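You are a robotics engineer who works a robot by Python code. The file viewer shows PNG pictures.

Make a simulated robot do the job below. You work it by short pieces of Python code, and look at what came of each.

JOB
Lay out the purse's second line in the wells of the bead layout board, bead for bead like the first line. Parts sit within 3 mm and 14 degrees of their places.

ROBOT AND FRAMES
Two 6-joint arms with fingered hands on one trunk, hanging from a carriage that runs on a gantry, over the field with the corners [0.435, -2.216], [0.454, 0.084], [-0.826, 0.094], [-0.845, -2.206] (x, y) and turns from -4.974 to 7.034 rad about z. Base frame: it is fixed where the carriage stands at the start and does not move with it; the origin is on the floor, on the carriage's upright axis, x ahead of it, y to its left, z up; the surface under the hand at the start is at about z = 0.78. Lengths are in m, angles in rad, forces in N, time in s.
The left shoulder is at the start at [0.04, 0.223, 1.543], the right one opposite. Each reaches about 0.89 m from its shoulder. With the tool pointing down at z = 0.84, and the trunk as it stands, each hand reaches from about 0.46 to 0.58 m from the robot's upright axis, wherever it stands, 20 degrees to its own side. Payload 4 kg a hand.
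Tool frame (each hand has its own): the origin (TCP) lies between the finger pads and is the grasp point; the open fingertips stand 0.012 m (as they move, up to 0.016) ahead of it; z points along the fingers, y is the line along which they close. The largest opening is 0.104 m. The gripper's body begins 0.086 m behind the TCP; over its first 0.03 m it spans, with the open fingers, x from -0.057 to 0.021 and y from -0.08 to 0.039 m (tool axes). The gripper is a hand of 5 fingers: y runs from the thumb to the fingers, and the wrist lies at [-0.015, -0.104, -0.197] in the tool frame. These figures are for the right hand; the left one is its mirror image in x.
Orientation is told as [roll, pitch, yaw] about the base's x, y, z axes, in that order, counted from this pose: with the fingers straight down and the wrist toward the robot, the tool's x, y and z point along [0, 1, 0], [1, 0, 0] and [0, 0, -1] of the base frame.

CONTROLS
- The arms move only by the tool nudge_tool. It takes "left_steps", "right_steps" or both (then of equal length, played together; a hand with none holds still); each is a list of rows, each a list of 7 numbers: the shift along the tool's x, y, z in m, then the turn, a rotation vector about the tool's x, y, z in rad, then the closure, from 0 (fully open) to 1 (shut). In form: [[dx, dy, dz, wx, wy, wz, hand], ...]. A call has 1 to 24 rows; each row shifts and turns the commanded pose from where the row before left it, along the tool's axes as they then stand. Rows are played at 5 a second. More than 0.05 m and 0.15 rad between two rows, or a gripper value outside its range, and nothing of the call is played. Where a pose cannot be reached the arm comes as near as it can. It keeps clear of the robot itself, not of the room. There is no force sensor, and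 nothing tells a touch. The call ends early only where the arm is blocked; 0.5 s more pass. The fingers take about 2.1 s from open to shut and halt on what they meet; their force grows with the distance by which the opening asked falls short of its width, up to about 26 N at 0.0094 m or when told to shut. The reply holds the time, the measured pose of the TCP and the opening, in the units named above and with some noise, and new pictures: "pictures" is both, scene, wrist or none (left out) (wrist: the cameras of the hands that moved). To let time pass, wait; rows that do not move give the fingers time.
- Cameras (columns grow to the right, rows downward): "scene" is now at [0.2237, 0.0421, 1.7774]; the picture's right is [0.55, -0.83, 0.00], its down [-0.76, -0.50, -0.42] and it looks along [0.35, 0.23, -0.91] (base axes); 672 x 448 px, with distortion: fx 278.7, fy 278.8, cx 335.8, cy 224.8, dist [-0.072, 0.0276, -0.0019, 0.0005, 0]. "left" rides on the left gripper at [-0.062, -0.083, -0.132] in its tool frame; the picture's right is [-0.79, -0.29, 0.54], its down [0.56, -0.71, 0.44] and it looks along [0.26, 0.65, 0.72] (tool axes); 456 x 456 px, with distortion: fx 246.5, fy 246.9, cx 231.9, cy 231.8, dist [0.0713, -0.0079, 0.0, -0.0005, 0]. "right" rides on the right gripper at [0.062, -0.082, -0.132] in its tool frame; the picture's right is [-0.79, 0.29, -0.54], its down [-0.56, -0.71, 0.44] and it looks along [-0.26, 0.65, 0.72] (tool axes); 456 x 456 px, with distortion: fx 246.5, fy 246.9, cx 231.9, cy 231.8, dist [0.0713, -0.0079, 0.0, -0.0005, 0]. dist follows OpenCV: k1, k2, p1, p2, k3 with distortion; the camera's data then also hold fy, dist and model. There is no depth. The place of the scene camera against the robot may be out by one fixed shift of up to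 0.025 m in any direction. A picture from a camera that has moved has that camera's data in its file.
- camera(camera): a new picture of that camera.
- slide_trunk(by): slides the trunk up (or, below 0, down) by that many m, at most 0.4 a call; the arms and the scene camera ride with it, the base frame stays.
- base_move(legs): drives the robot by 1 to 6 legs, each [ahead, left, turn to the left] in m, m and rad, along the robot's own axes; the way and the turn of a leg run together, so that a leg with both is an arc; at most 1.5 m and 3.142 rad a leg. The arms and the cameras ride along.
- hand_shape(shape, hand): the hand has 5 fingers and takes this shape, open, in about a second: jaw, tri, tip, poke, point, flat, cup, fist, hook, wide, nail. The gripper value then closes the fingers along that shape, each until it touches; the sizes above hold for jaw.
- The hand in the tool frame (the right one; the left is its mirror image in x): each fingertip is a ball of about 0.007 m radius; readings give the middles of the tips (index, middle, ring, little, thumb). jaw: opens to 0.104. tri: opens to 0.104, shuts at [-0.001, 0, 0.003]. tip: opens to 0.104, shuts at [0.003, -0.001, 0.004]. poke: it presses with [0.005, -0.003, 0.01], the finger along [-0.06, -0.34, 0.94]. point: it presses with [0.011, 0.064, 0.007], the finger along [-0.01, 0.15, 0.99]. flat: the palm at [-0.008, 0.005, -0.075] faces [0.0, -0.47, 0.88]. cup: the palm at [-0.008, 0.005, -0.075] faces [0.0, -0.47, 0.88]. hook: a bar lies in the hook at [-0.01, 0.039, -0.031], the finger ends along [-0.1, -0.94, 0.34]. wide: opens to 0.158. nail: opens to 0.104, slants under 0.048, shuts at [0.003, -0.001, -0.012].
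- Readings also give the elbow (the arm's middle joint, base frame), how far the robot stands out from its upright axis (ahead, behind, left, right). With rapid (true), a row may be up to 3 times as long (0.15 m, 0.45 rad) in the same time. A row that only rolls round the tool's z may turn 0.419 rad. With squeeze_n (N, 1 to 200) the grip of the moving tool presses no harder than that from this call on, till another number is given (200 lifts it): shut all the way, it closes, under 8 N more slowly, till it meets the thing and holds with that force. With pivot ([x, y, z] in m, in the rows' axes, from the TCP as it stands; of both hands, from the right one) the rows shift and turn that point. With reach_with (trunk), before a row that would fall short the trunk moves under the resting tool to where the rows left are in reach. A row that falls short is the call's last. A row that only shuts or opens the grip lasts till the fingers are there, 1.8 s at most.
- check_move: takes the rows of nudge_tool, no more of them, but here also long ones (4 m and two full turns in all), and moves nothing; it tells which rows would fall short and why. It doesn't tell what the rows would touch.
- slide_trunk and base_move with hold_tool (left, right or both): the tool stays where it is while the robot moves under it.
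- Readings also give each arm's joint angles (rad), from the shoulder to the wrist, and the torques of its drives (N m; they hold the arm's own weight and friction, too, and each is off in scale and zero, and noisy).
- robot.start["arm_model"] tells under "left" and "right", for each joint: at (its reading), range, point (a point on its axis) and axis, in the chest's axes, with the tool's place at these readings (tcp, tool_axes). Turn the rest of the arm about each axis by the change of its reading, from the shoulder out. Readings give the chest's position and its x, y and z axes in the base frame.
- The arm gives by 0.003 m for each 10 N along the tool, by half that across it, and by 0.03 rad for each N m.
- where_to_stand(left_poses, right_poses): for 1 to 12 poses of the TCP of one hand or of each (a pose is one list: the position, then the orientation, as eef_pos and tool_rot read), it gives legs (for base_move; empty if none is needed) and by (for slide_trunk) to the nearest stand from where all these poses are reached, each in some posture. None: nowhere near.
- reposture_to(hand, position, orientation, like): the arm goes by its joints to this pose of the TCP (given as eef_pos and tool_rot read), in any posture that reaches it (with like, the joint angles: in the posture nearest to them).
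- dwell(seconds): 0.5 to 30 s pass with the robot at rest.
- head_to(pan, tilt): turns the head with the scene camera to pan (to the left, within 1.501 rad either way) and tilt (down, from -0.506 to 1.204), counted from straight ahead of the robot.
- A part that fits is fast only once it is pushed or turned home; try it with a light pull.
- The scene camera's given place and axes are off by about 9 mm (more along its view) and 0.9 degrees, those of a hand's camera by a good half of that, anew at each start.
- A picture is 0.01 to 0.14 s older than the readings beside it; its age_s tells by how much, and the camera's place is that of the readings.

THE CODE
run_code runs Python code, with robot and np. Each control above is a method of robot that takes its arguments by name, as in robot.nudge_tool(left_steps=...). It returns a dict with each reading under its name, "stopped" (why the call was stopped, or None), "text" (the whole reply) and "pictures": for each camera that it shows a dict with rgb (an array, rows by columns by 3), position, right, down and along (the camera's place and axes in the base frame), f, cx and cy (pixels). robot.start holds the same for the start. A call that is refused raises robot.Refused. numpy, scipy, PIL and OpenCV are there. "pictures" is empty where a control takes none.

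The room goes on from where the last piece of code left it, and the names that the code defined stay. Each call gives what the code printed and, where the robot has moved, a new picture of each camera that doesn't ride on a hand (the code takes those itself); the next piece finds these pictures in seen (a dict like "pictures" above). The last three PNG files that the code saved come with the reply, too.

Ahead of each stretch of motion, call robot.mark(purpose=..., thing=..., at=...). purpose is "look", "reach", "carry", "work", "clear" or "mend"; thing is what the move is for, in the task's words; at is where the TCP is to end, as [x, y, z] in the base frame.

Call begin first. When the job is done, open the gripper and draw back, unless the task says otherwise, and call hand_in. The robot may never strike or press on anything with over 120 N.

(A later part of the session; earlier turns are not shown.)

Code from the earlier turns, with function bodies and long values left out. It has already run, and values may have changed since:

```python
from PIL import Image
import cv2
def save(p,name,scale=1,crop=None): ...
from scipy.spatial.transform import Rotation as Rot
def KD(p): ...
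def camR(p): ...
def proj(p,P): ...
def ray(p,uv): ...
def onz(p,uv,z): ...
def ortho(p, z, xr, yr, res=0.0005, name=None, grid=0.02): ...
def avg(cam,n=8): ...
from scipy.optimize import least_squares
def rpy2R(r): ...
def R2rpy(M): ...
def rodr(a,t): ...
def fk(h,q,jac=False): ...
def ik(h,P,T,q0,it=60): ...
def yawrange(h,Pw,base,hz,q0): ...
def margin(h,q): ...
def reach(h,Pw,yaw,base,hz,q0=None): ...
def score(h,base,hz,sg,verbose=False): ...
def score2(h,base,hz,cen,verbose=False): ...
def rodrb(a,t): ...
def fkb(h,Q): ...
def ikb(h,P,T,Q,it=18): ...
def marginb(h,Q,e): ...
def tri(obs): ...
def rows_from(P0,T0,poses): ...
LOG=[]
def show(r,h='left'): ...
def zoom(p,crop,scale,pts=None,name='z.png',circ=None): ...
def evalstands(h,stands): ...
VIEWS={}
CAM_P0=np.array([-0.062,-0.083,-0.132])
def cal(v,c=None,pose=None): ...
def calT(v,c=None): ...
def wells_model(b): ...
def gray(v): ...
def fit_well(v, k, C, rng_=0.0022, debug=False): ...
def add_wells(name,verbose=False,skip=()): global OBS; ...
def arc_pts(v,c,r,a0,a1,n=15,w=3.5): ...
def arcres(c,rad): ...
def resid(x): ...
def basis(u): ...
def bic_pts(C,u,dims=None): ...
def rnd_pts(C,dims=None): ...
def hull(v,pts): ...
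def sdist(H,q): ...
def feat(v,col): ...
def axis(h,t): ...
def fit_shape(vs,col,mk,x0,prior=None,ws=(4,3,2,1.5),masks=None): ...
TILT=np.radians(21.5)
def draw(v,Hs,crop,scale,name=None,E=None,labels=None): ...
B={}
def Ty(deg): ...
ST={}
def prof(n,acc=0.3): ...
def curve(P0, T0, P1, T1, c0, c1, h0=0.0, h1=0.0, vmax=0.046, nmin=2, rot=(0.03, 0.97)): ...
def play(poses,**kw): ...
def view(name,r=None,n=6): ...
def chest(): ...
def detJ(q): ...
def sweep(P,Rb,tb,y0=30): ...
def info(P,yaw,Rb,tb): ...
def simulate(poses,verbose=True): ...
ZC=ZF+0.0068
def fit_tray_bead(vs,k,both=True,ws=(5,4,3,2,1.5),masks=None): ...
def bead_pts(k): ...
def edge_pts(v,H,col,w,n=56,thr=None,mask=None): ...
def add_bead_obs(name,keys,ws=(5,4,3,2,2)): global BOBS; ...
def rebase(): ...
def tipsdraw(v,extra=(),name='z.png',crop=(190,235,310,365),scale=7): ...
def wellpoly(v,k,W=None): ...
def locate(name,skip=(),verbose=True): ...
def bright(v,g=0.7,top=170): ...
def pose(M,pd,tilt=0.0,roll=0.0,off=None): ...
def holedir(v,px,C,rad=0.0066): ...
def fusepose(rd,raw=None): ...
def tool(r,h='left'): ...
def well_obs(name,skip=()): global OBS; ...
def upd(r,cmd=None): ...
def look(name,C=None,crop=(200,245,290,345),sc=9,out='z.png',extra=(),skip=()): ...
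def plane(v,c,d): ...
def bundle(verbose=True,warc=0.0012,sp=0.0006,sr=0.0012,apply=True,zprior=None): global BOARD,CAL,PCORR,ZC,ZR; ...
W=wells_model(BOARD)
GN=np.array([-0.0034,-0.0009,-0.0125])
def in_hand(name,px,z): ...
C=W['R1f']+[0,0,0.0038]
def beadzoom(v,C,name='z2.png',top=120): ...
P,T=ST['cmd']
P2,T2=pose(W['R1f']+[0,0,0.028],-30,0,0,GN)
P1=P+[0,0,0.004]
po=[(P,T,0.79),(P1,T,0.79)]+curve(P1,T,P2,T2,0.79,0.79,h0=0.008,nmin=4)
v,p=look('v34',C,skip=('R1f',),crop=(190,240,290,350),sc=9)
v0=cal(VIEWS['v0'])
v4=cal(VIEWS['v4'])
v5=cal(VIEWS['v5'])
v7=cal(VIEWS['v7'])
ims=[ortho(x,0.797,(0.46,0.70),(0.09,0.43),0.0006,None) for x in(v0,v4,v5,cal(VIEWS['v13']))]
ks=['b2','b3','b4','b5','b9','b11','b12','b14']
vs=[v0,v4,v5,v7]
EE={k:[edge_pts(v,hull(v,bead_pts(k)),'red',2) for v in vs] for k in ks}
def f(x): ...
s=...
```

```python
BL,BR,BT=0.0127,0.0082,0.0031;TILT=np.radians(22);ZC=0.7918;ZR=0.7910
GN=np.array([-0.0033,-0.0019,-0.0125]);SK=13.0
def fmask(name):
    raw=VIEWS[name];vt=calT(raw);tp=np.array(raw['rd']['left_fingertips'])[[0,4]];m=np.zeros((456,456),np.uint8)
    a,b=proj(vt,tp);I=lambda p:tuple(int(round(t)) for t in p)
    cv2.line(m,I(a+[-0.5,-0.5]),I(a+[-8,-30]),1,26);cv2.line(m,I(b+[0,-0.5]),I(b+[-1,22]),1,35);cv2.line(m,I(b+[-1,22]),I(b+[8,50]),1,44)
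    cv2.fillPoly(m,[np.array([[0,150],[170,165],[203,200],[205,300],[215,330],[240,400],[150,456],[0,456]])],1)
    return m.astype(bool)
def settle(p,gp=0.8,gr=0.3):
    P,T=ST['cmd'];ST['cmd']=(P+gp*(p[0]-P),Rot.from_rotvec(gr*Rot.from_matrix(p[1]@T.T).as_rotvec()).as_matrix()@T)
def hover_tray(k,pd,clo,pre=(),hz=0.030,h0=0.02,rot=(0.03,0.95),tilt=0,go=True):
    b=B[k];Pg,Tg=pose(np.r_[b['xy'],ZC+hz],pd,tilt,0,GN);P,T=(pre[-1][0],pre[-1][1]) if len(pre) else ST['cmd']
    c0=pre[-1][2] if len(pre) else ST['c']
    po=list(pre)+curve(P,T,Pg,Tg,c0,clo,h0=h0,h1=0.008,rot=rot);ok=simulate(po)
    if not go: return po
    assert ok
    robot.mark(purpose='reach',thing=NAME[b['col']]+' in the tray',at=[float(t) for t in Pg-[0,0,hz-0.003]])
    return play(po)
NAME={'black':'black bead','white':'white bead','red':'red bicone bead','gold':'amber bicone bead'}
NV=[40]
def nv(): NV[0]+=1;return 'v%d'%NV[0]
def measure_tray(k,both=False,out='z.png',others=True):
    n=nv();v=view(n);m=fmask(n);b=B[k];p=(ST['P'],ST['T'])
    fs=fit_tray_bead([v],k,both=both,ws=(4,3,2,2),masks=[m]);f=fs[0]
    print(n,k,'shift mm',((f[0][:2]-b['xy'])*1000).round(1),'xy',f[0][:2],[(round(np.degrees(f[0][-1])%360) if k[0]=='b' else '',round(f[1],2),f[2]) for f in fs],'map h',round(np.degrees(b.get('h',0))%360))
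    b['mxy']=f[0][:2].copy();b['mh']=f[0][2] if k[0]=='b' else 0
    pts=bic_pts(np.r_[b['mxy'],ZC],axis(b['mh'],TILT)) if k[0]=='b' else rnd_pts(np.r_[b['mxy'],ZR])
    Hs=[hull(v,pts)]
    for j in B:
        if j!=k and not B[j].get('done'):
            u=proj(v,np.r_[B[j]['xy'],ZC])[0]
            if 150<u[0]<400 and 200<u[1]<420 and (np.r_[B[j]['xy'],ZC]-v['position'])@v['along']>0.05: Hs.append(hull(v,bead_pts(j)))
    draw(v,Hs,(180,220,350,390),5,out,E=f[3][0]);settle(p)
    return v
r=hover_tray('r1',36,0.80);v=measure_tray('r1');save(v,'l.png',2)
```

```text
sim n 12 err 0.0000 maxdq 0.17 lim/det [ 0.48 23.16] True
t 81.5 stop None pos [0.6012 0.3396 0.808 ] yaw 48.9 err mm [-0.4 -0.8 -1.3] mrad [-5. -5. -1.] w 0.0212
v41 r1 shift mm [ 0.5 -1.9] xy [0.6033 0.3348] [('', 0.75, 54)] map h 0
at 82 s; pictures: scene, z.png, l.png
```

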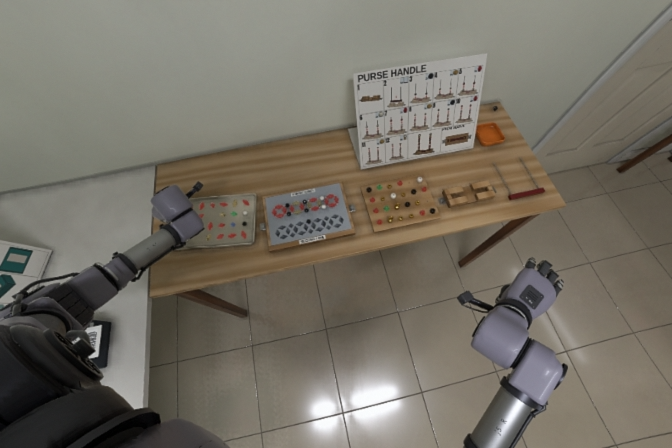

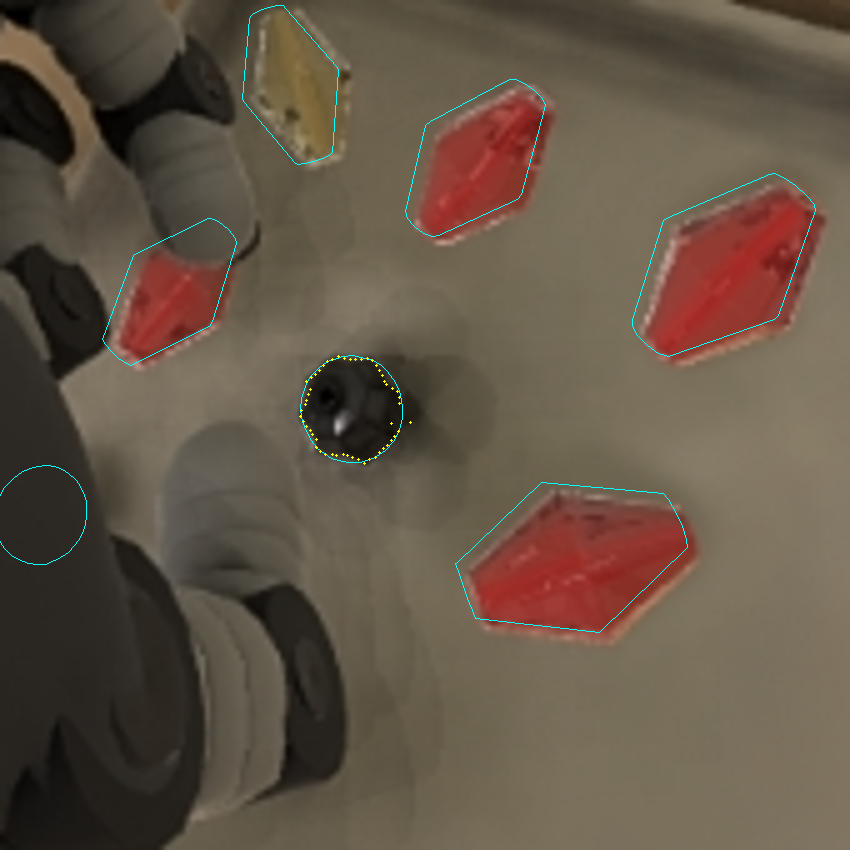

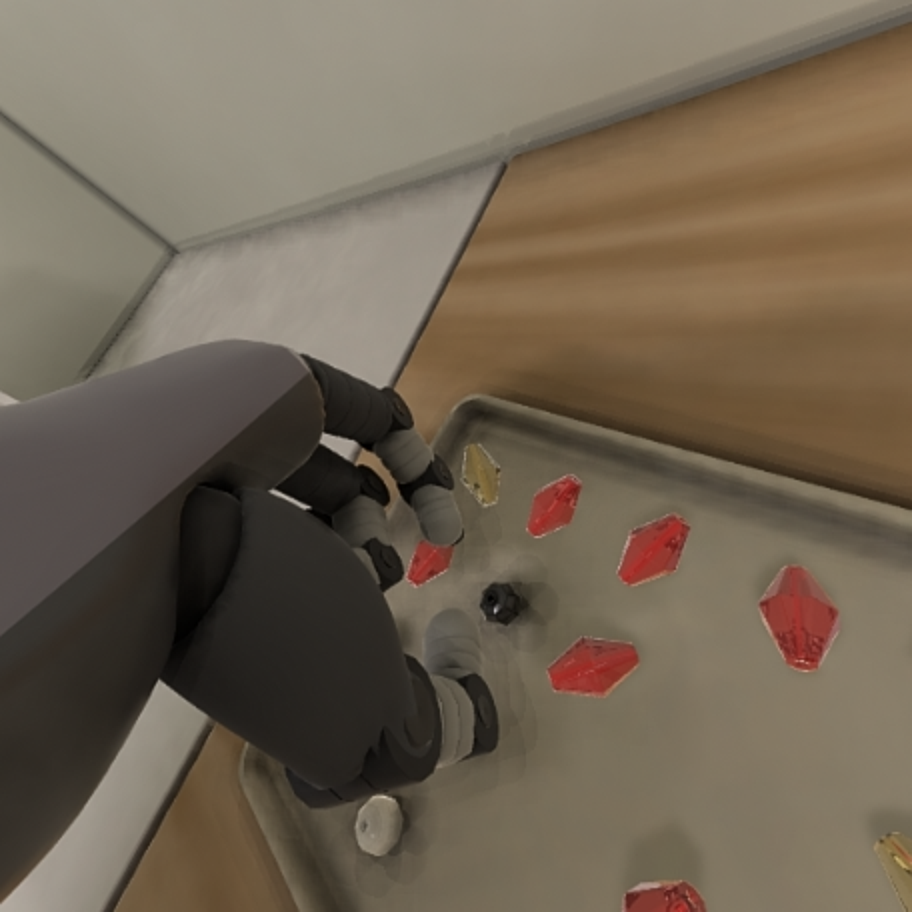

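```python
def visible(v,m,k):
    pts=bead_pts(k)
    if ((pts-v['position'])@v['along']).min()<0.06: return False
    uv=proj(v,pts)
    if uv.min()<4 or uv.max()>451: return False
    return m[uv[:,1].astype(int),uv[:,0].astype(int)].mean()<0.02
def locate_tray(name,skip=(),verbose=True):
    raw=VIEWS[name];P0,T0=tool(raw['rd']);m=fmask(name);v=cal(raw);ob=[]
    for k,b in B.items():
        if b.get('done') or k in skip or not b.get('good') or not visible(v,m,k): continue
        f=fit_tray_bead([v],k,both=False,ws=(4,3,2),masks=[m])[0];z=ZC if k[0]=='b' else ZR
        if f[2]>42 and f[1]<0.85 and np.linalg.norm(f[0][:2]-b['xy'])<0.004: ob.append((k,proj(v,np.r_[f[0][:2],z])[0],np.r_[b['xy'],z],0.3 if b['col']=='red' else 0.5))
    pose_=lambda d:(P0+d[:3],Rot.from_rotvec(d[3:]).as_matrix()@T0)
    if not ob: print('no landmarks');return P0,T0
    def f(d): return np.r_[((proj(cal(raw,None,pose_(d)),[o[2] for o in ob])-[o[1] for o in ob])/np.array([o[3] for o in ob])[:,None]).ravel(),d/([0.001,0.001,0.0008]+[0.002]*3)]
    s_=least_squares(f,np.zeros(6),x_scale=0.001,loss='soft_l1',f_scale=2)
    if verbose: print(name,'landmarks',[o[0] for o in ob],'true-read',(s_.x*1000).round(1),'res',s_.fun[:-6].std().round(2))
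    return pose_(s_.x)
for k in['b2','b3','b4','b5','b9','b10','b11','b12','b13','b14']: B[k]['good']=True
for n in('v4','v5','v6','v7','v41'): p=locate_tray(n)
print(VIEWS['v41']['rd']['left_eef_pos'],p[0],VIEWS['v41']['position']-p[1]@CAM_P0,VIEWS['v41']['rd']['chest position'])
```

```text
v4 landmarks ['b3', 'b4', 'b5', 'b9', 'b10', 'b11', 'b12', 'b13', 'b14'] true-read [ 0.4 -0.4  0.   0.3 -0.   0.1] res 0.34
v5 landmarks ['b2', 'b3', 'b4', 'b5', 'b10', 'b11', 'b12', 'b14'] true-read [-0.  -0.1 -0.3 -0.2  0.2 -0. ] res 0.36
v6 landmarks ['b2', 'b3', 'b4', 'b5', 'b11', 'b12', 'b14'] true-read [ 0.2  0.7 -0.4  0.1 -0.   0.7] res 0.49
v7 landmarks ['b2', 'b3', 'b4', 'b5', 'b10', 'b11', 'b12', 'b13', 'b14'] true-read [-0.4  0.8 -0.7  0.   0.2  0.7] res 0.43
v41 landmarks ['b2', 'b3', 'b4', 'b9'] true-read [ 0.5  1.4  0.5  0.3 -0.2 -0.2] res 0.66
[0.6015, 0.3401, 0.8076] [0.6018 0.341  0.8085] [0.6    0.3399 0.8078] [-0.07, 0.0699, 1.3629]
at 82 s; pictures: none, as the robot has not moved
```

```python
def measure_tray(k,both=False,out='z.png',n=None):
    if n is None: n=nv();view(n)
    m=fmask(n);b=B[k];p=locate_tray(n,skip=(k,));v=cal(VIEWS[n],None,p);VIEWS[n]['pose']=p
    fs=fit_tray_bead([v],k,both=both,ws=(4,3,2,2),masks=[m]);f=fs[0]
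    print(n,k,'shift mm',((f[0][:2]-b['xy'])*1000).round(1),'xy',f[0][:2],[(round(np.degrees(f[0][-1])%360) if k[0]=='b' else '',round(f[1],2),f[2]) for f in fs],'map h',round(np.degrees(b.get('h',0))%360),'true-cmd',((p[0]-ST['cmd'][0])*1000).round(1))
    b['xy']=f[0][:2].copy()
    if k[0]=='b': b['h']=f[0][2]
    Hs=[];lab=[]
    for j in B:
        if not B[j].get('done'):
            u=proj(v,np.r_[B[j]['xy'],ZC])[0]
            if 150<u[0]<400 and 200<u[1]<420 and (np.r_[B[j]['xy'],ZC]-v['position'])@v['along']>0.05: Hs.append(hull(v,bead_pts(j)));lab.append(j)
    draw(v,Hs,(180,220,350,390),5,out,E=f[3][0],labels=lab);settle(p)
    return v
ST['cmd']=LOG[-1][1]
v=measure_tray('r1',n='v41')
def grip_rows(k,pd,off,clo):
    b=B[k];z=(ZC if k[0]=='b' else ZR)+off;Pg,Tg=pose(np.r_[b['xy'],z],pd,0,0,GN)
    po=curve(*ST['cmd'],Pg,Tg,ST['c'],clo,h1=0.008,vmax=0.011,rot=(0,0.7))
    return po+[(Pg,Tg,1.0),(Pg,Tg,1.0)],Pg,Tg
po,Pg,Tg=grip_rows('r1',36,0.0033,0.80)
r=play(po,squeeze_n=3);print(r['left_fingertips'])
n1_=nv();view(n1_);p=locate_tray(n1_,skip=('r1',));print('bead in tool if unmoved',p[1].T@(np.r_[B['r1']['xy'],ZR]-p[0]))
v=cal(VIEWS[n1_],None,p);a=draw(bright(v,0.7,150),[hull(v,bead_pts('r1'))],(203,266,251,314),11)
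robot.mark(purpose='carry',thing='black bead to its well in the second line',at=[*W['R0f'][:2],0.792])
r=play([(Pg+[0,0,d],Tg,1.0) for d in(0.003,0.010,0.018)]);print(r['left_fingertips'])
n2_=nv();v=view(n2_);b=zoom(bright(v,0.7,150),(203,266,251,314),11,name=None);Image.fromarray(np.hstack([a,b])).save('z2.png')
```

```text
v41 landmarks ['b2', 'b3', 'b4', 'b9'] true-read [ 0.5  1.4  0.5  0.3 -0.2 -0.2] res 0.66
v41 r1 shift mm [ 1.  -0.1] xy [0.6039 0.3366] [('', 0.75, 55)] map h 0 true-cmd [ 0.2  0.7 -0.8]
t 83.9 stop None pos [0.6022 0.3384 0.7823] yaw 48.9 err mm [-0.4 -1.8  0.5] mrad [-5. -5. -1.] w 0.0091
[[-0.0067, 0.0107, -0.0115], [0.0106, -0.0038, -0.0516], [0.0254, -0.0066, -0.0601], [0.0417, -0.0099, -0.066], [-0.0006, -0.0139, -0.0146]]
v42 landmarks ['b2', 'b3', 'b4', 'b9'] true-read [ 0.9  1.4  0.3  0.6 -0.4 -0.5] res 0.67
bead in tool if unmoved [-0.0028 -0.0019 -0.0084]
t 85.0 stop None pos [0.6014 0.3388 0.7996] yaw 48.9 err mm [-1.2 -1.5 -0.2] mrad [-1.  2. -1.] w 0.0091
[[-0.0067, 0.0107, -0.0115], [0.0108, -0.0041, -0.053], [0.028, -0.0057, -0.0613], [0.0417, -0.0099, -0.066], [0.0003, -0.0141, -0.0127]]
at 85 s; pictures: scene, z.png, z2.png
```

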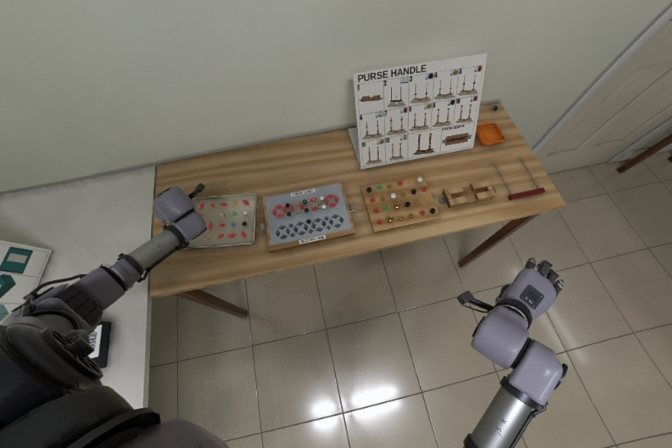

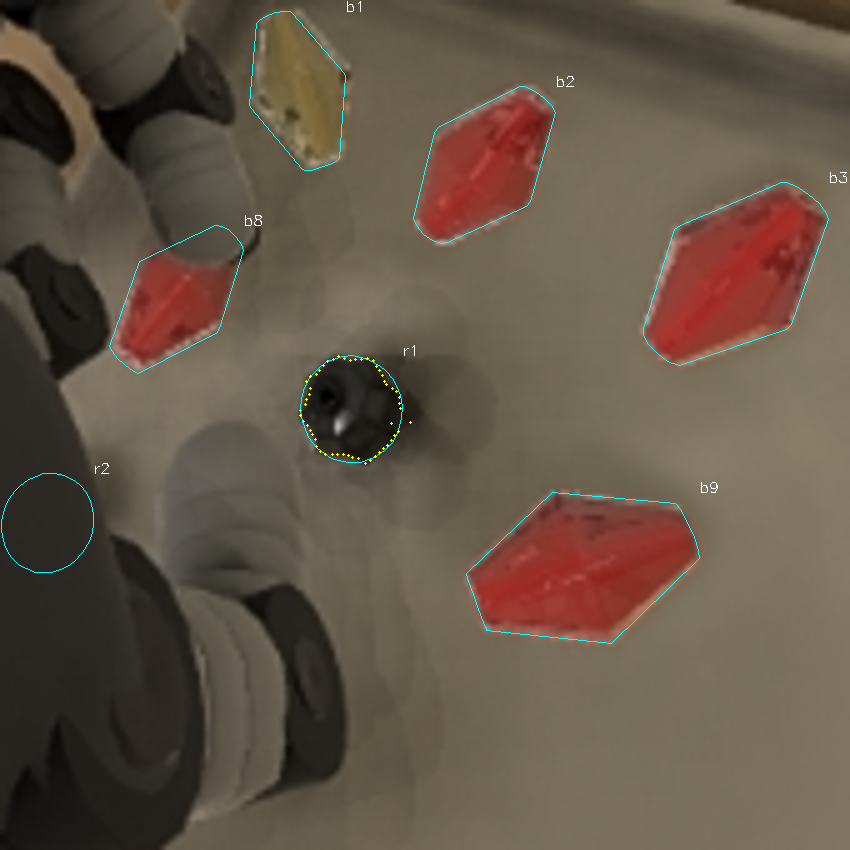

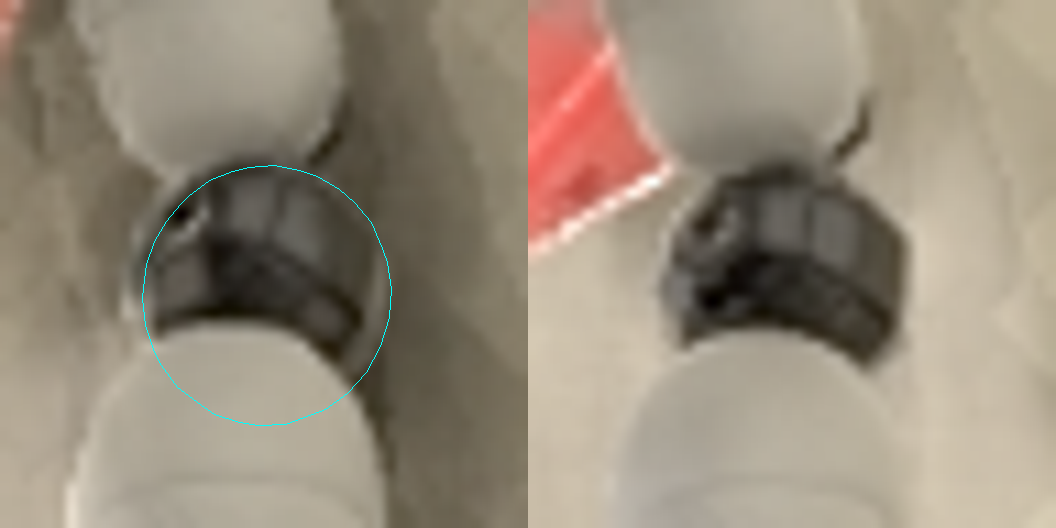

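```python
B['r1']['done']=True
def hand_state(name,c,hpx,z):
    HB=in_hand(name,c,z);ut=holedir(calT(VIEWS[name]),hpx,HB,0.0069)[0]
    a=np.array([-np.sin(np.radians(SK)),np.cos(np.radians(SK)),0]);b=np.array([np.cos(np.radians(SK)),np.sin(np.radians(SK)),0])
    la,lb=np.degrees(np.arcsin(ut@a)),np.degrees(np.arcsin(ut@b));print('HB',HB,'lean toward index %.1f, toward little finger %.1f'%(la,lb));return HB,ut,la,lb
HB,ut,la,lb=hand_state(n2_,(225.7,291.1),(219.1,285.5),-0.0084)
def carry(key,pd,HB,h=0.014,tilt=0,roll=0,d=(0,0),pre=(),h0=0.016,thing=None,rot=(0.05,0.9)):
    Pp,Tp=pose(W[key]+[d[0],d[1],h],pd,tilt,roll,HB);P,T=(pre[-1][0],pre[-1][1]) if len(pre) else ST['cmd']
    po=list(pre)+curve(P,T,Pp,Tp,1,1,h0=h0,h1=0.018,rot=rot);assert simulate(po)
    print('bead heights',[int(round(((a+b@HB)[2]-0.7963)*1000)) for a,b,c in po])
    if thing: robot.mark(purpose='carry',thing=thing+' to its well in the second line',at=[float(t) for t in Pp-[0,0,h-0.005]])
    return play(po)
r=carry('R0f',30,HB,roll=-5);print(r['left_fingertips'])
FILLED=['R1f']
v,p=look(nv(),p[0]*0+W['R0f']+[0,0,0.014],skip=FILLED+['R0f'],crop=(180,235,280,345),sc=9);print('bead-well',((p[0]+p[1]@HB-W['R0f'])*1000).round(1))
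zoom(bright(avg('left',12),0.7,150),(203,266,251,314),15,[proj(v,p[0]+p[1]@HB)[0]],name='z2.png');
```

```text
HB [-0.0023 -0.0008 -0.0084] lean toward index 13.9, toward little finger 0.4
sim n 11 err 0.0000 maxdq 0.13 lim/det [ 0.37 24.13] True
bead heights [17, 22, 26, 28, 30, 30, 30, 28, 25, 20, 14]
t 87.6 stop None pos [0.4931 0.0165 0.8031] yaw 43.0 err mm [-0.8 -1.2  1.2] mrad [ 0.  3. -2.] w 0.0097
[[-0.0067, 0.0107, -0.0115], [0.0108, -0.0041, -0.053], [0.028, -0.0057, -0.0613], [0.0417, -0.0099, -0.066], [0.0003, -0.0141, -0.0127]]
v44 wells 5 true-read mm/mrad [ 0.1 -0.  -0.7  0.  -0.   0.1] res 0.15
true-cmd [-0.7 -1.3  0.5] tq [8.91, 1.78, -0.11, 6.21, -1.42, 0.01, 0.12]
tips-C [[10.5, 3.2, 4.6], [-12.4, -8.5, 3.6]] mid [-0.9 -2.6  4.1] tips over board [18.6 17.6]
bead-well [-0.6 -1.3 14.5]
at 88 s; pictures: scene, z.png, z2.png
```

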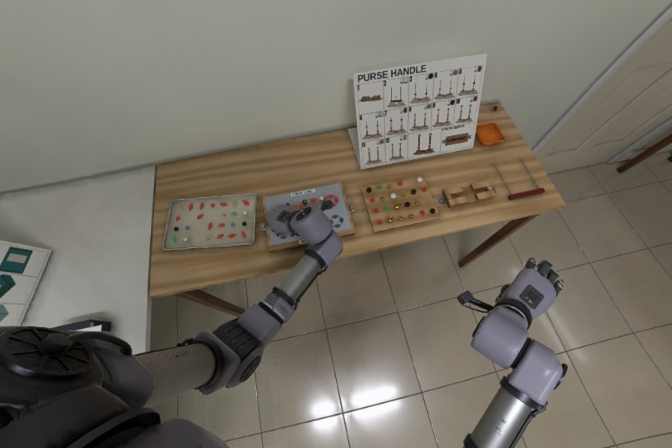

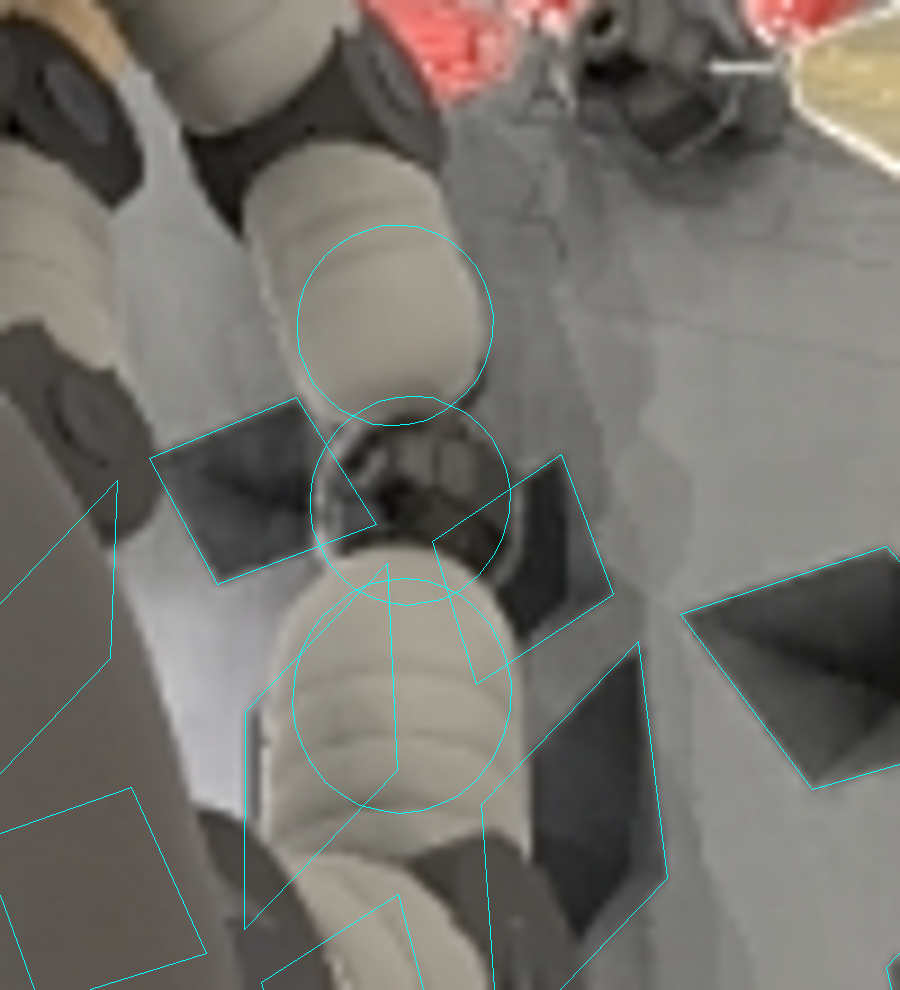

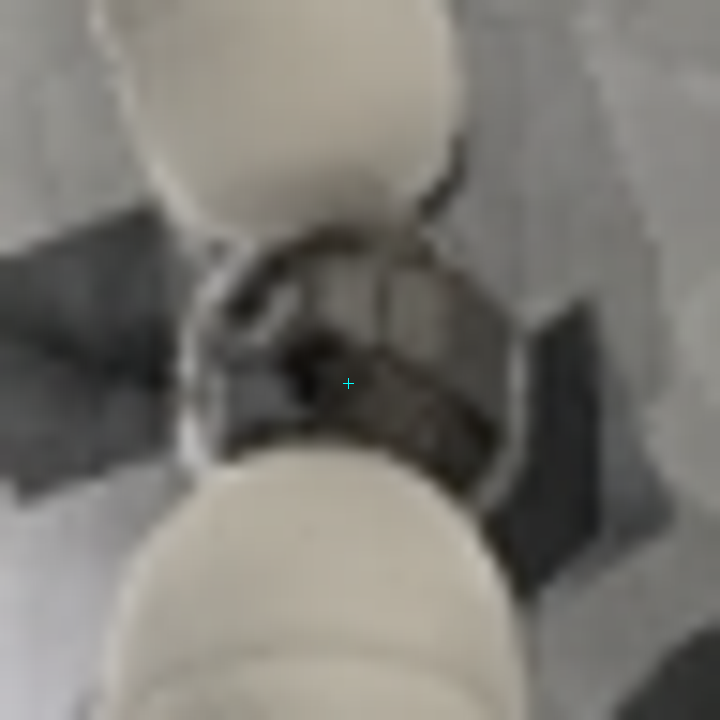

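```python
HB=in_hand('v44',(226.0,291.5),-0.0084);settle(p,1.0)
def lower(key,HB,h,d=(0,0),T=None,vmax=0.005):
    P,T0=ST['cmd'];T=T0 if T is None else T
    return curve(P,T0,W[key]+[d[0],d[1],h]-T@HB,T,1,1,vmax=vmax,rot=(0,0.8))
r=play(lower('R0f',HB,0.0047,(0.0005,0.0003)))
v,p=look(nv(),W['R0f']+[0,0,0.0038],skip=FILLED+['R0f'],crop=(180,235,280,345),sc=9);print('bead-well',((p[0]+p[1]@HB-W['R0f'])*1000).round(1))
```

```text
t 88.4 stop None pos [0.4948 0.0181 0.7931] yaw 42.9 err mm [ 0.2 -0.3  0.4] mrad [-1.  0. -3.] w 0.0097
v45 wells 5 true-read mm/mrad [-0.2  0.3  0.3 -0.  -0.   0.3] res 0.28
true-cmd [-0.   0.   0.6] tq [9.64, 1.88, -0.16, 5.74, -1.49, 0.0, 0.18]
tips-C [[11.8, 5.1, 5.7], [-11.1, -6.6, 4.7]] mid [ 0.4 -0.7  5.2] tips over board [9.5 8.5]
bead-well [0.5 0.3 5.4]
at 88 s; pictures: scene, z.png
```

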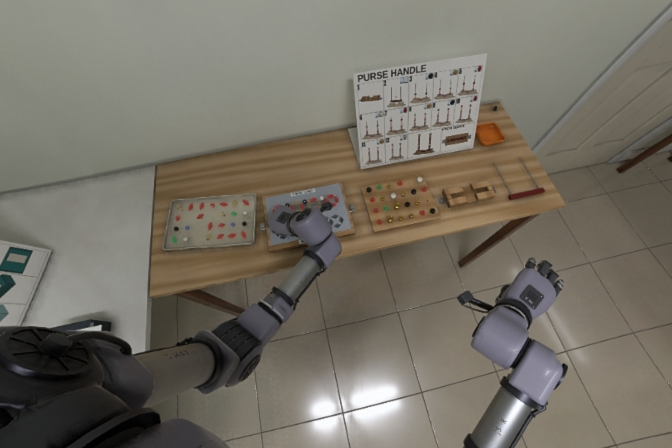

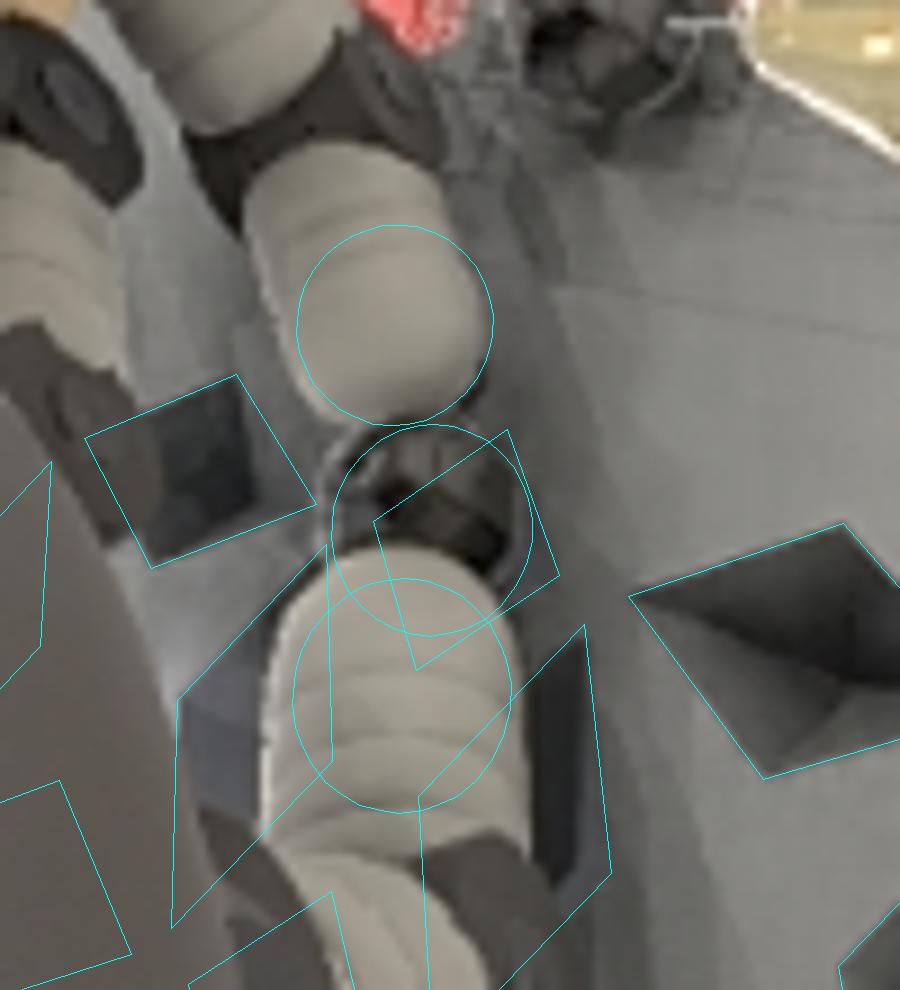

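```python
def release(key,clo=0.82):
    P,T=ST['cmd'];robot.mark(purpose='clear',thing='bead in its well',at=[float(t) for t in P+[0,0,0.02]])
    r=play([(P,T,clo)]);FILLED.append(key) if key not in FILLED else None
release('R0f');C=W['R0f']+[0,0,0.0038]
v,p=look(nv(),C,skip=FILLED,crop=(180,235,280,345),sc=9);beadzoom(v,C)
```

```text
t 89.9 stop None pos [0.4944 0.0182 0.7924] yaw 42.9 err mm [-0.2 -0.2 -0.3] mrad [-1.  1. -3.] w 0.0182
v46 wells 5 true-read mm/mrad [ 0.5  0.4 -0.4  0.  -0.   0.2] res 0.22
true-cmd [ 0.2  0.2 -0.7] tq [9.79, 1.45, 0.13, 5.76, -1.5, -0.09, 0.17]
tips-C [[15.0, 8.5, 5.2], [-13.0, -8.4, 4.1]] mid [1.  0.1 4.7] tips over board [9.  7.9]
crop origin [208 274] centre [226.3142 292.9324] upright hole px [220.0174 289.1161]
at 90 s; pictures: scene, z.png, z2.png
```

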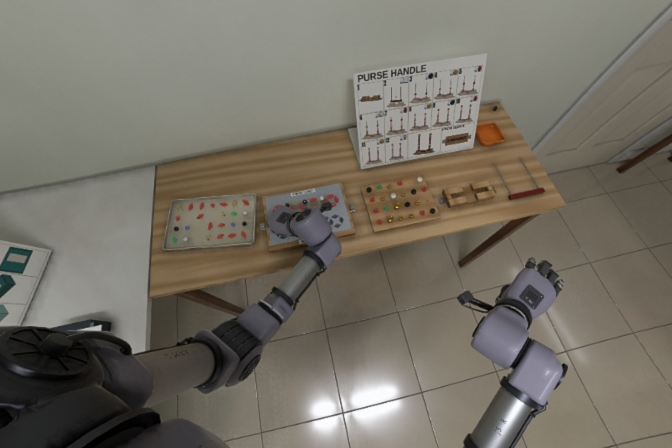

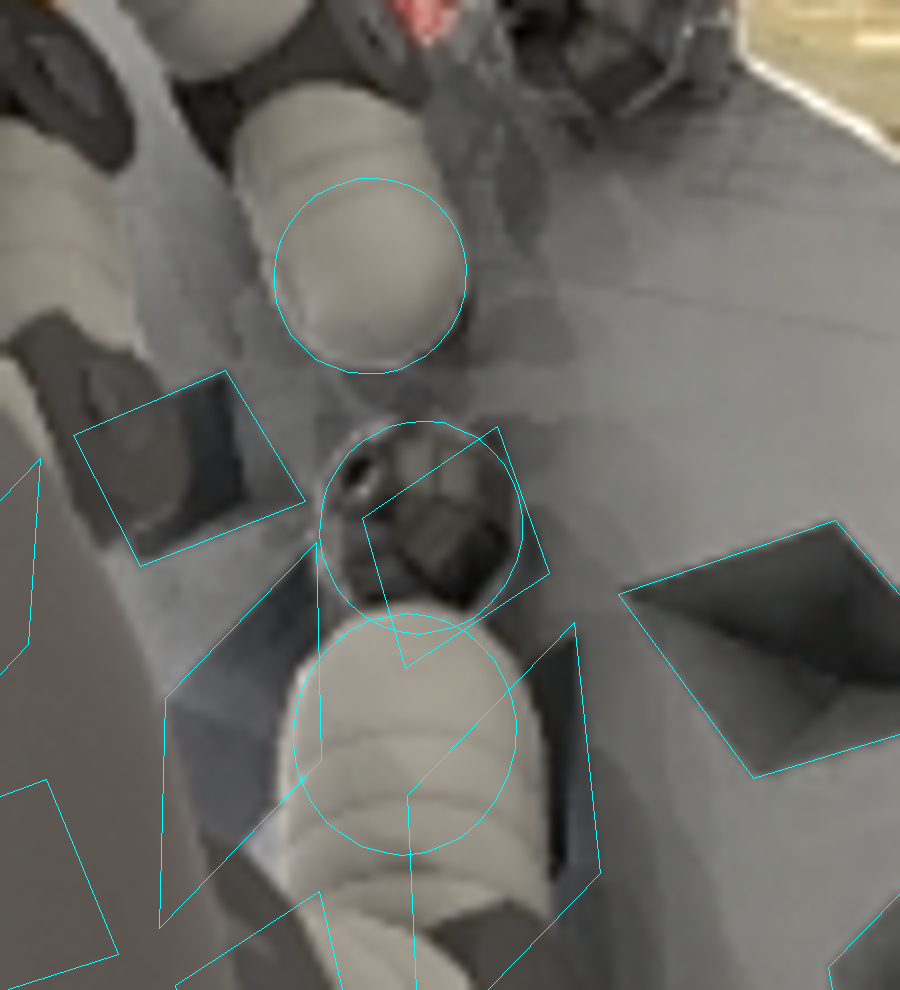

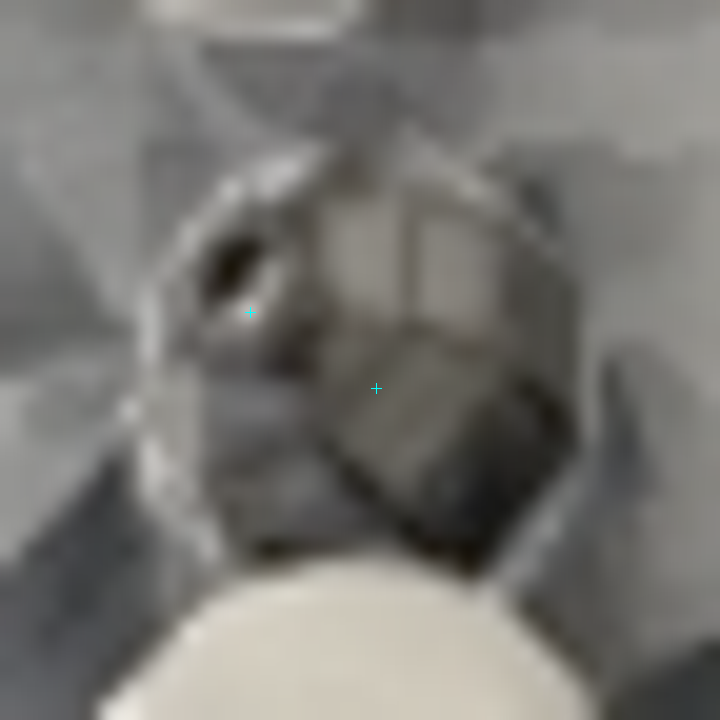

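```python
def lean(v,cpx,hpx,C):
    d=ray(v,cpx)[0];Cc=v['position']+d*((C-v['position'])@d);u,a,az=holedir(v,hpx,Cc,0.0069);print('hole leans',a,'toward',az,'centre off mm',((Cc-C)*1000).round(1));return u
z2px=lambda o,x,y:(o[0]+x/20-.5,o[1]+y/20-.5)
lean(v,z2px((208,274),362,375),z2px((208,274),232,272),C)
GN=np.array([-0.0030,-0.0010,-0.0125])
def rise(clo=None,dz=(0.004,0.012)):
    P,T=ST['cmd'];c=ST['c'] if clo is None else clo;return [(P+[0,0,d],T,c) for d in dz]
B['r2']['xy']=B['r2']['xy']+[0.001,0]
r=hover_tray('r2',36,0.80,pre=rise(),h0=0.012);v=measure_tray('r2')
```

```text
hole leans 6.1 toward 24 centre off mm [0.2 0.4 0.4]
sim n 13 err 0.0000 maxdq 0.13 lim/det [ 0.38 18.2 ] True
t 93.5 stop None pos [0.5696 0.3814 0.8096] yaw 49.1 err mm [-0.2 -0.4  0.3] mrad [ 0. -1.  2.] w 0.0209
v47 landmarks ['b2', 'b9'] true-read [ 0.1  0.9  0.7 -0.1 -0.4  1. ] res 0.45
v47 r2 shift mm [ 0.2 -0.1] xy [0.5717 0.3789] [('', 0.84, 56)] map h 0 true-cmd [-0.1  0.5  1. ]
at 94 s; pictures: scene, z.png
```

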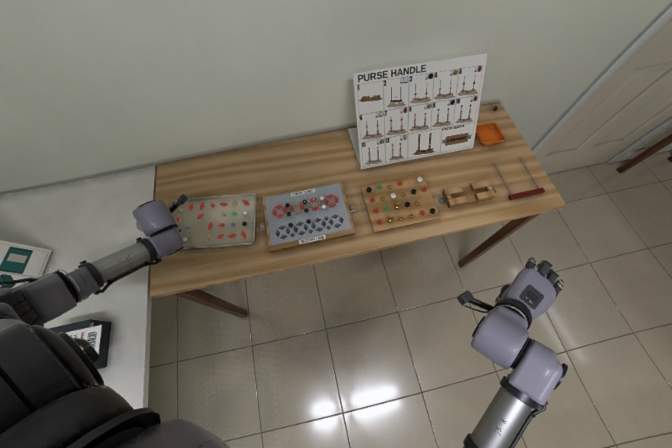

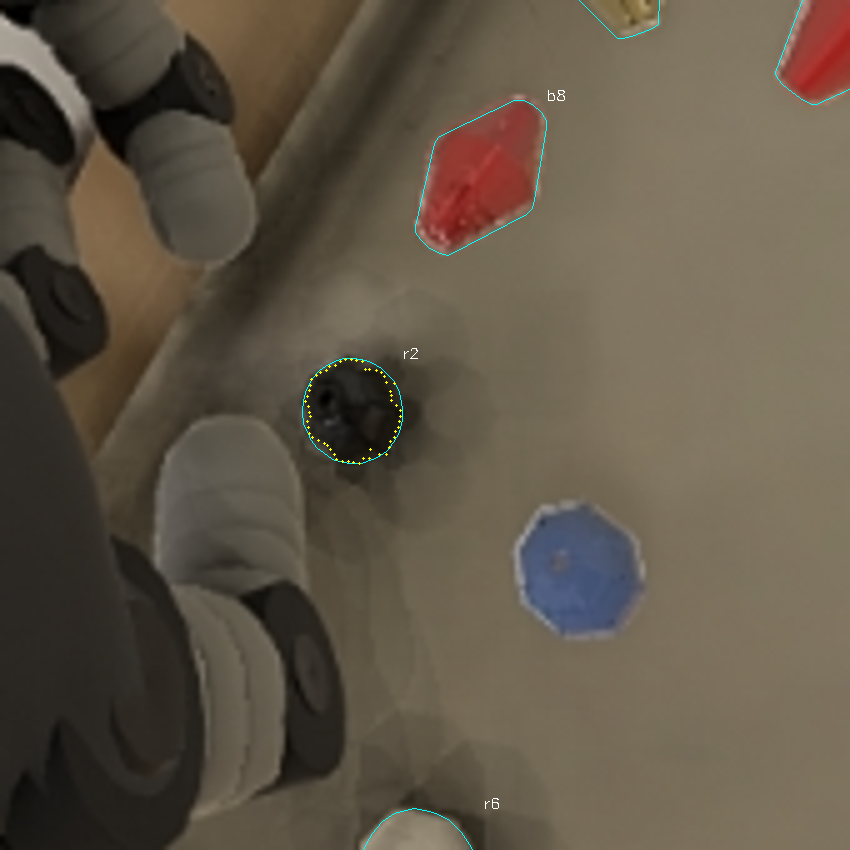

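```python
def grip(k,pd,off,clo,sq=3,top=150):
    po,Pg,Tg=grip_rows(k,pd,off,clo);r=play(po,squeeze_n=sq);print(r['left_fingertips'][0],r['left_fingertips'][4],r['left_joint torques'])
    n=nv();view(n,n=12);p=locate_tray(n,skip=(k,));VIEWS[n]['pose']=p;t=p[1].T@(np.r_[B[k]['xy'],ZC if k[0]=='b' else ZR]-p[0]);print('bead in tool if unmoved',t)
    v=cal(VIEWS[n],None,p);B[k]['done']=True
    if k[0]=='r':
        c=proj(v,np.r_[B[k]['xy'],ZR])[0];print('px if unmoved',c)
        zoom(bright(v,0.7,top),(208,273,244,309),20,proj(v,[np.r_[B[k]['xy'],ZR],np.r_[B[k]['xy'],ZR+0.0069]]),name='z2.png')
    return n,t,v
n,t,v=grip('r2',36,0.0033,0.80)
```

```text
t 95.9 stop None pos [0.5702 0.3799 0.7806] yaw 49.1 err mm [ 0.1 -1.7 -1.2] mrad [ 0. -3.  2.] w 0.0096
[-0.007, 0.0098, -0.0116] [0.0006, -0.0138, -0.0127] [0.93, 13.77, 0.07, 2.03, -1.21, -0.27, 0.19]
v48 landmarks ['b2', 'b9'] true-read [-0.2  0.6  0.3 -0.1 -0.1  1.2] res 0.48
bead in tool if unmoved [-0.0024 -0.0002 -0.0101]
px if unmoved [223.849  289.3422]
at 96 s; pictures: scene, z2.png
```

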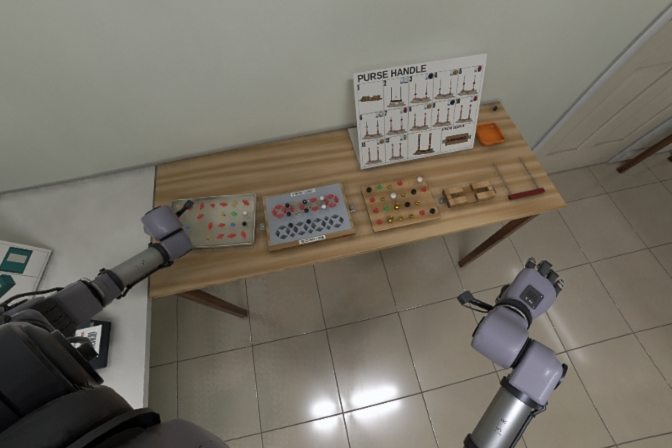

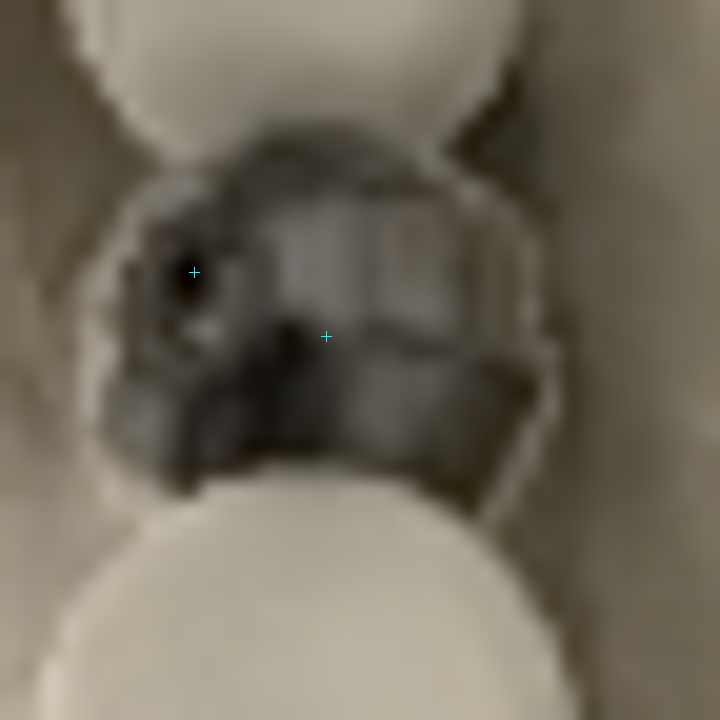

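```python
HB,ut,la,lb=hand_state(n,z2px((208,273),315,352),z2px((208,273),190,275),t[2])
def lift(dz=(0.003,0.010)):
    P,T=ST['cmd'];return [(P+[0,0,d],T,1.0) for d in dz]
def inhand_zoom(v,p,HB,top=150):
    zoom(bright(avg('left',12),0.7,top),(208,273,244,309),20,proj(v,[p[0]+p[1]@HB,p[0]+p[1]@HB+[0,0,0.0069]]),name='z2.png')
r=carry('R0n',32,HB,pre=lift(),h0=0.014,thing='black bead')
v,p=look(nv(),None,skip=FILLED+['R0n'],crop=(170,215,300,365),sc=6);print('bead-well',((p[0]+p[1]@HB-W['R0n'])*1000).round(1));inhand_zoom(v,p,HB)
```

```text
HB [-0.0018 -0.0004 -0.0101] lean toward index 2.8, toward little finger -2.6
sim n 14 err 0.0000 maxdq 0.12 lim/det [ 0.34 20.59] True
bead heights [-1, 6, 10, 14, 18, 22, 24, 26, 27, 27, 27, 24, 20, 14]
t 99.2 stop None pos [0.4612 0.0161 0.7995] yaw 45.2 err mm [ 0.1 -0.6 -0.7] mrad [2. 2. 3.] w 0.0098
v49 wells 8 true-read mm/mrad [-0.2 -0.3 -0.4 -0.1 -0.1  0.7] res 0.32
true-cmd [-0.1 -0.9 -1.1] tq [8.38, 0.56, 0.24, 6.07, -1.48, -0.05, 0.13]
bead-well [-0.1 -0.9 12.9]
at 99 s; pictures: scene, z.png, z2.png
```

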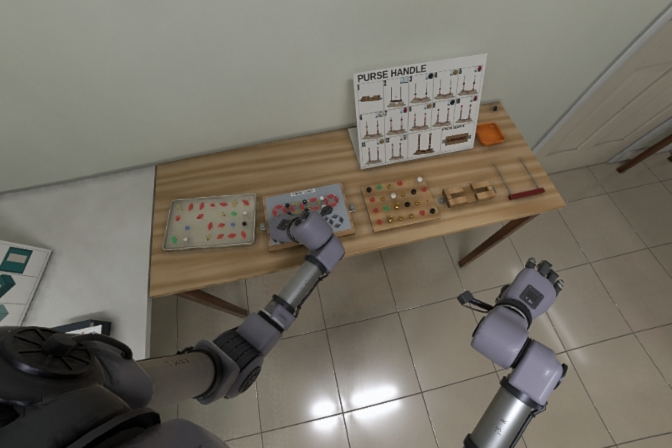

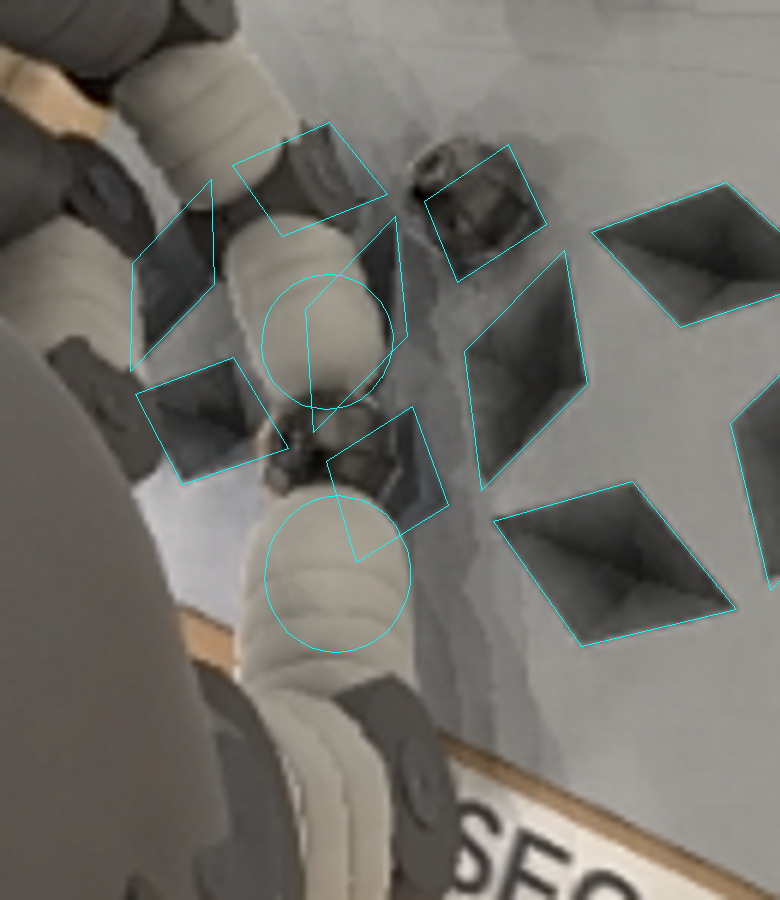

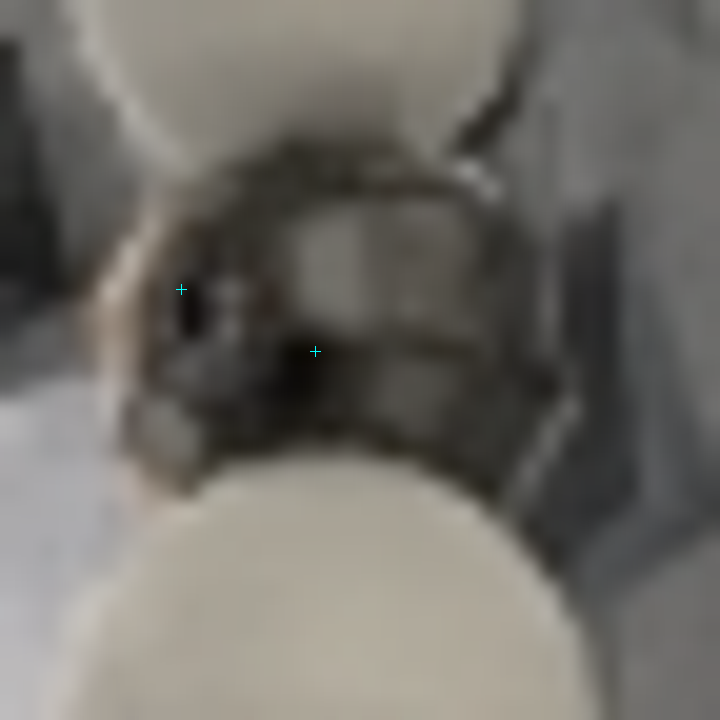

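```python
HB,ut,la,lb=hand_state('v49',z2px((208,273),333,365),z2px((208,273),195,305),-0.0091);settle(p,1.0)
def set_round(key,HB,d=(0,0),T=None,top=120,tips_h=0.0081):
    T=ST['cmd'][1] if T is None else T
    tips=np.array([[-0.0068,0.0100,-0.0120],[0.0002,-0.0138,-0.0127]])
    h=max(0.0040,tips_h-((tips-HB)@T.T)[:,2].min());print('set height',round(h,4))
    play(lower(key,HB,h,d,T))
    n=nv();view(n);p=locate(n,FILLED+[key]);e=p[0]+p[1]@HB-W[key]-[d[0],d[1],h];print('error mm',(e*1000).round(1),ST['r']['left_joint torques'])
    if np.linalg.norm(e[:2])>0.0006:
        P,T=ST['cmd'];play([(P-[e[0],e[1],0],T,1.0)]);n=nv();view(n);p=locate(n,FILLED+[key]);print('error mm',((p[0]+p[1]@HB-W[key]-[d[0],d[1],h])*1000).round(1))
    release(key);C=W[key]+[0,0,0.0042]
    v,p=look(nv(),C,skip=FILLED,crop=(170,215,300,365),sc=6);beadzoom(v,C,top=top);return v,p,C
v,p,C=set_round('R0n',HB)
```

```text
HB [-0.0017 -0.0005 -0.0091] lean toward index 0.0, toward little finger 1.9
set height 0.0052
t 99.9 stop None pos [0.4608 0.0164 0.7923] yaw 45.2 err mm [-0.5 -0.3 -0.1] mrad [0. 3. 2.] w 0.0098
v50 wells 7 true-read mm/mrad [ 0.2  0.1  1.3 -0.1 -0.1  0.3] res 0.32
error mm [-0.2 -0.1  1.2] [8.87, 1.3, 0.09, 6.04, -1.54, -0.06, 0.18]
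t 101.4 stop None pos [0.461  0.0162 0.7928] yaw 45.2 err mm [-0.2 -0.5  0.4] mrad [-1.  2.  2.] w 0.0183
v51 wells 7 true-read mm/mrad [-0.1  0.4 -0.3 -0.  -0.1  0.3] res 0.34
true-cmd [-0.3 -0.1  0.1] tq [8.67, 0.61, -0.11, 5.93, -1.51, -0.13, 0.12]
tips-C [[14.4, 7.6, 4.7], [-12.5, -12.7, 4.9]] mid [ 0.9 -2.6  4.8] tips over board [8.9 9.1]
crop origin [207 272] centre [225.1996 290.8082] upright hole px [218.9769 287.8772]
at 101 s; pictures: scene, z.png, z2.png
```

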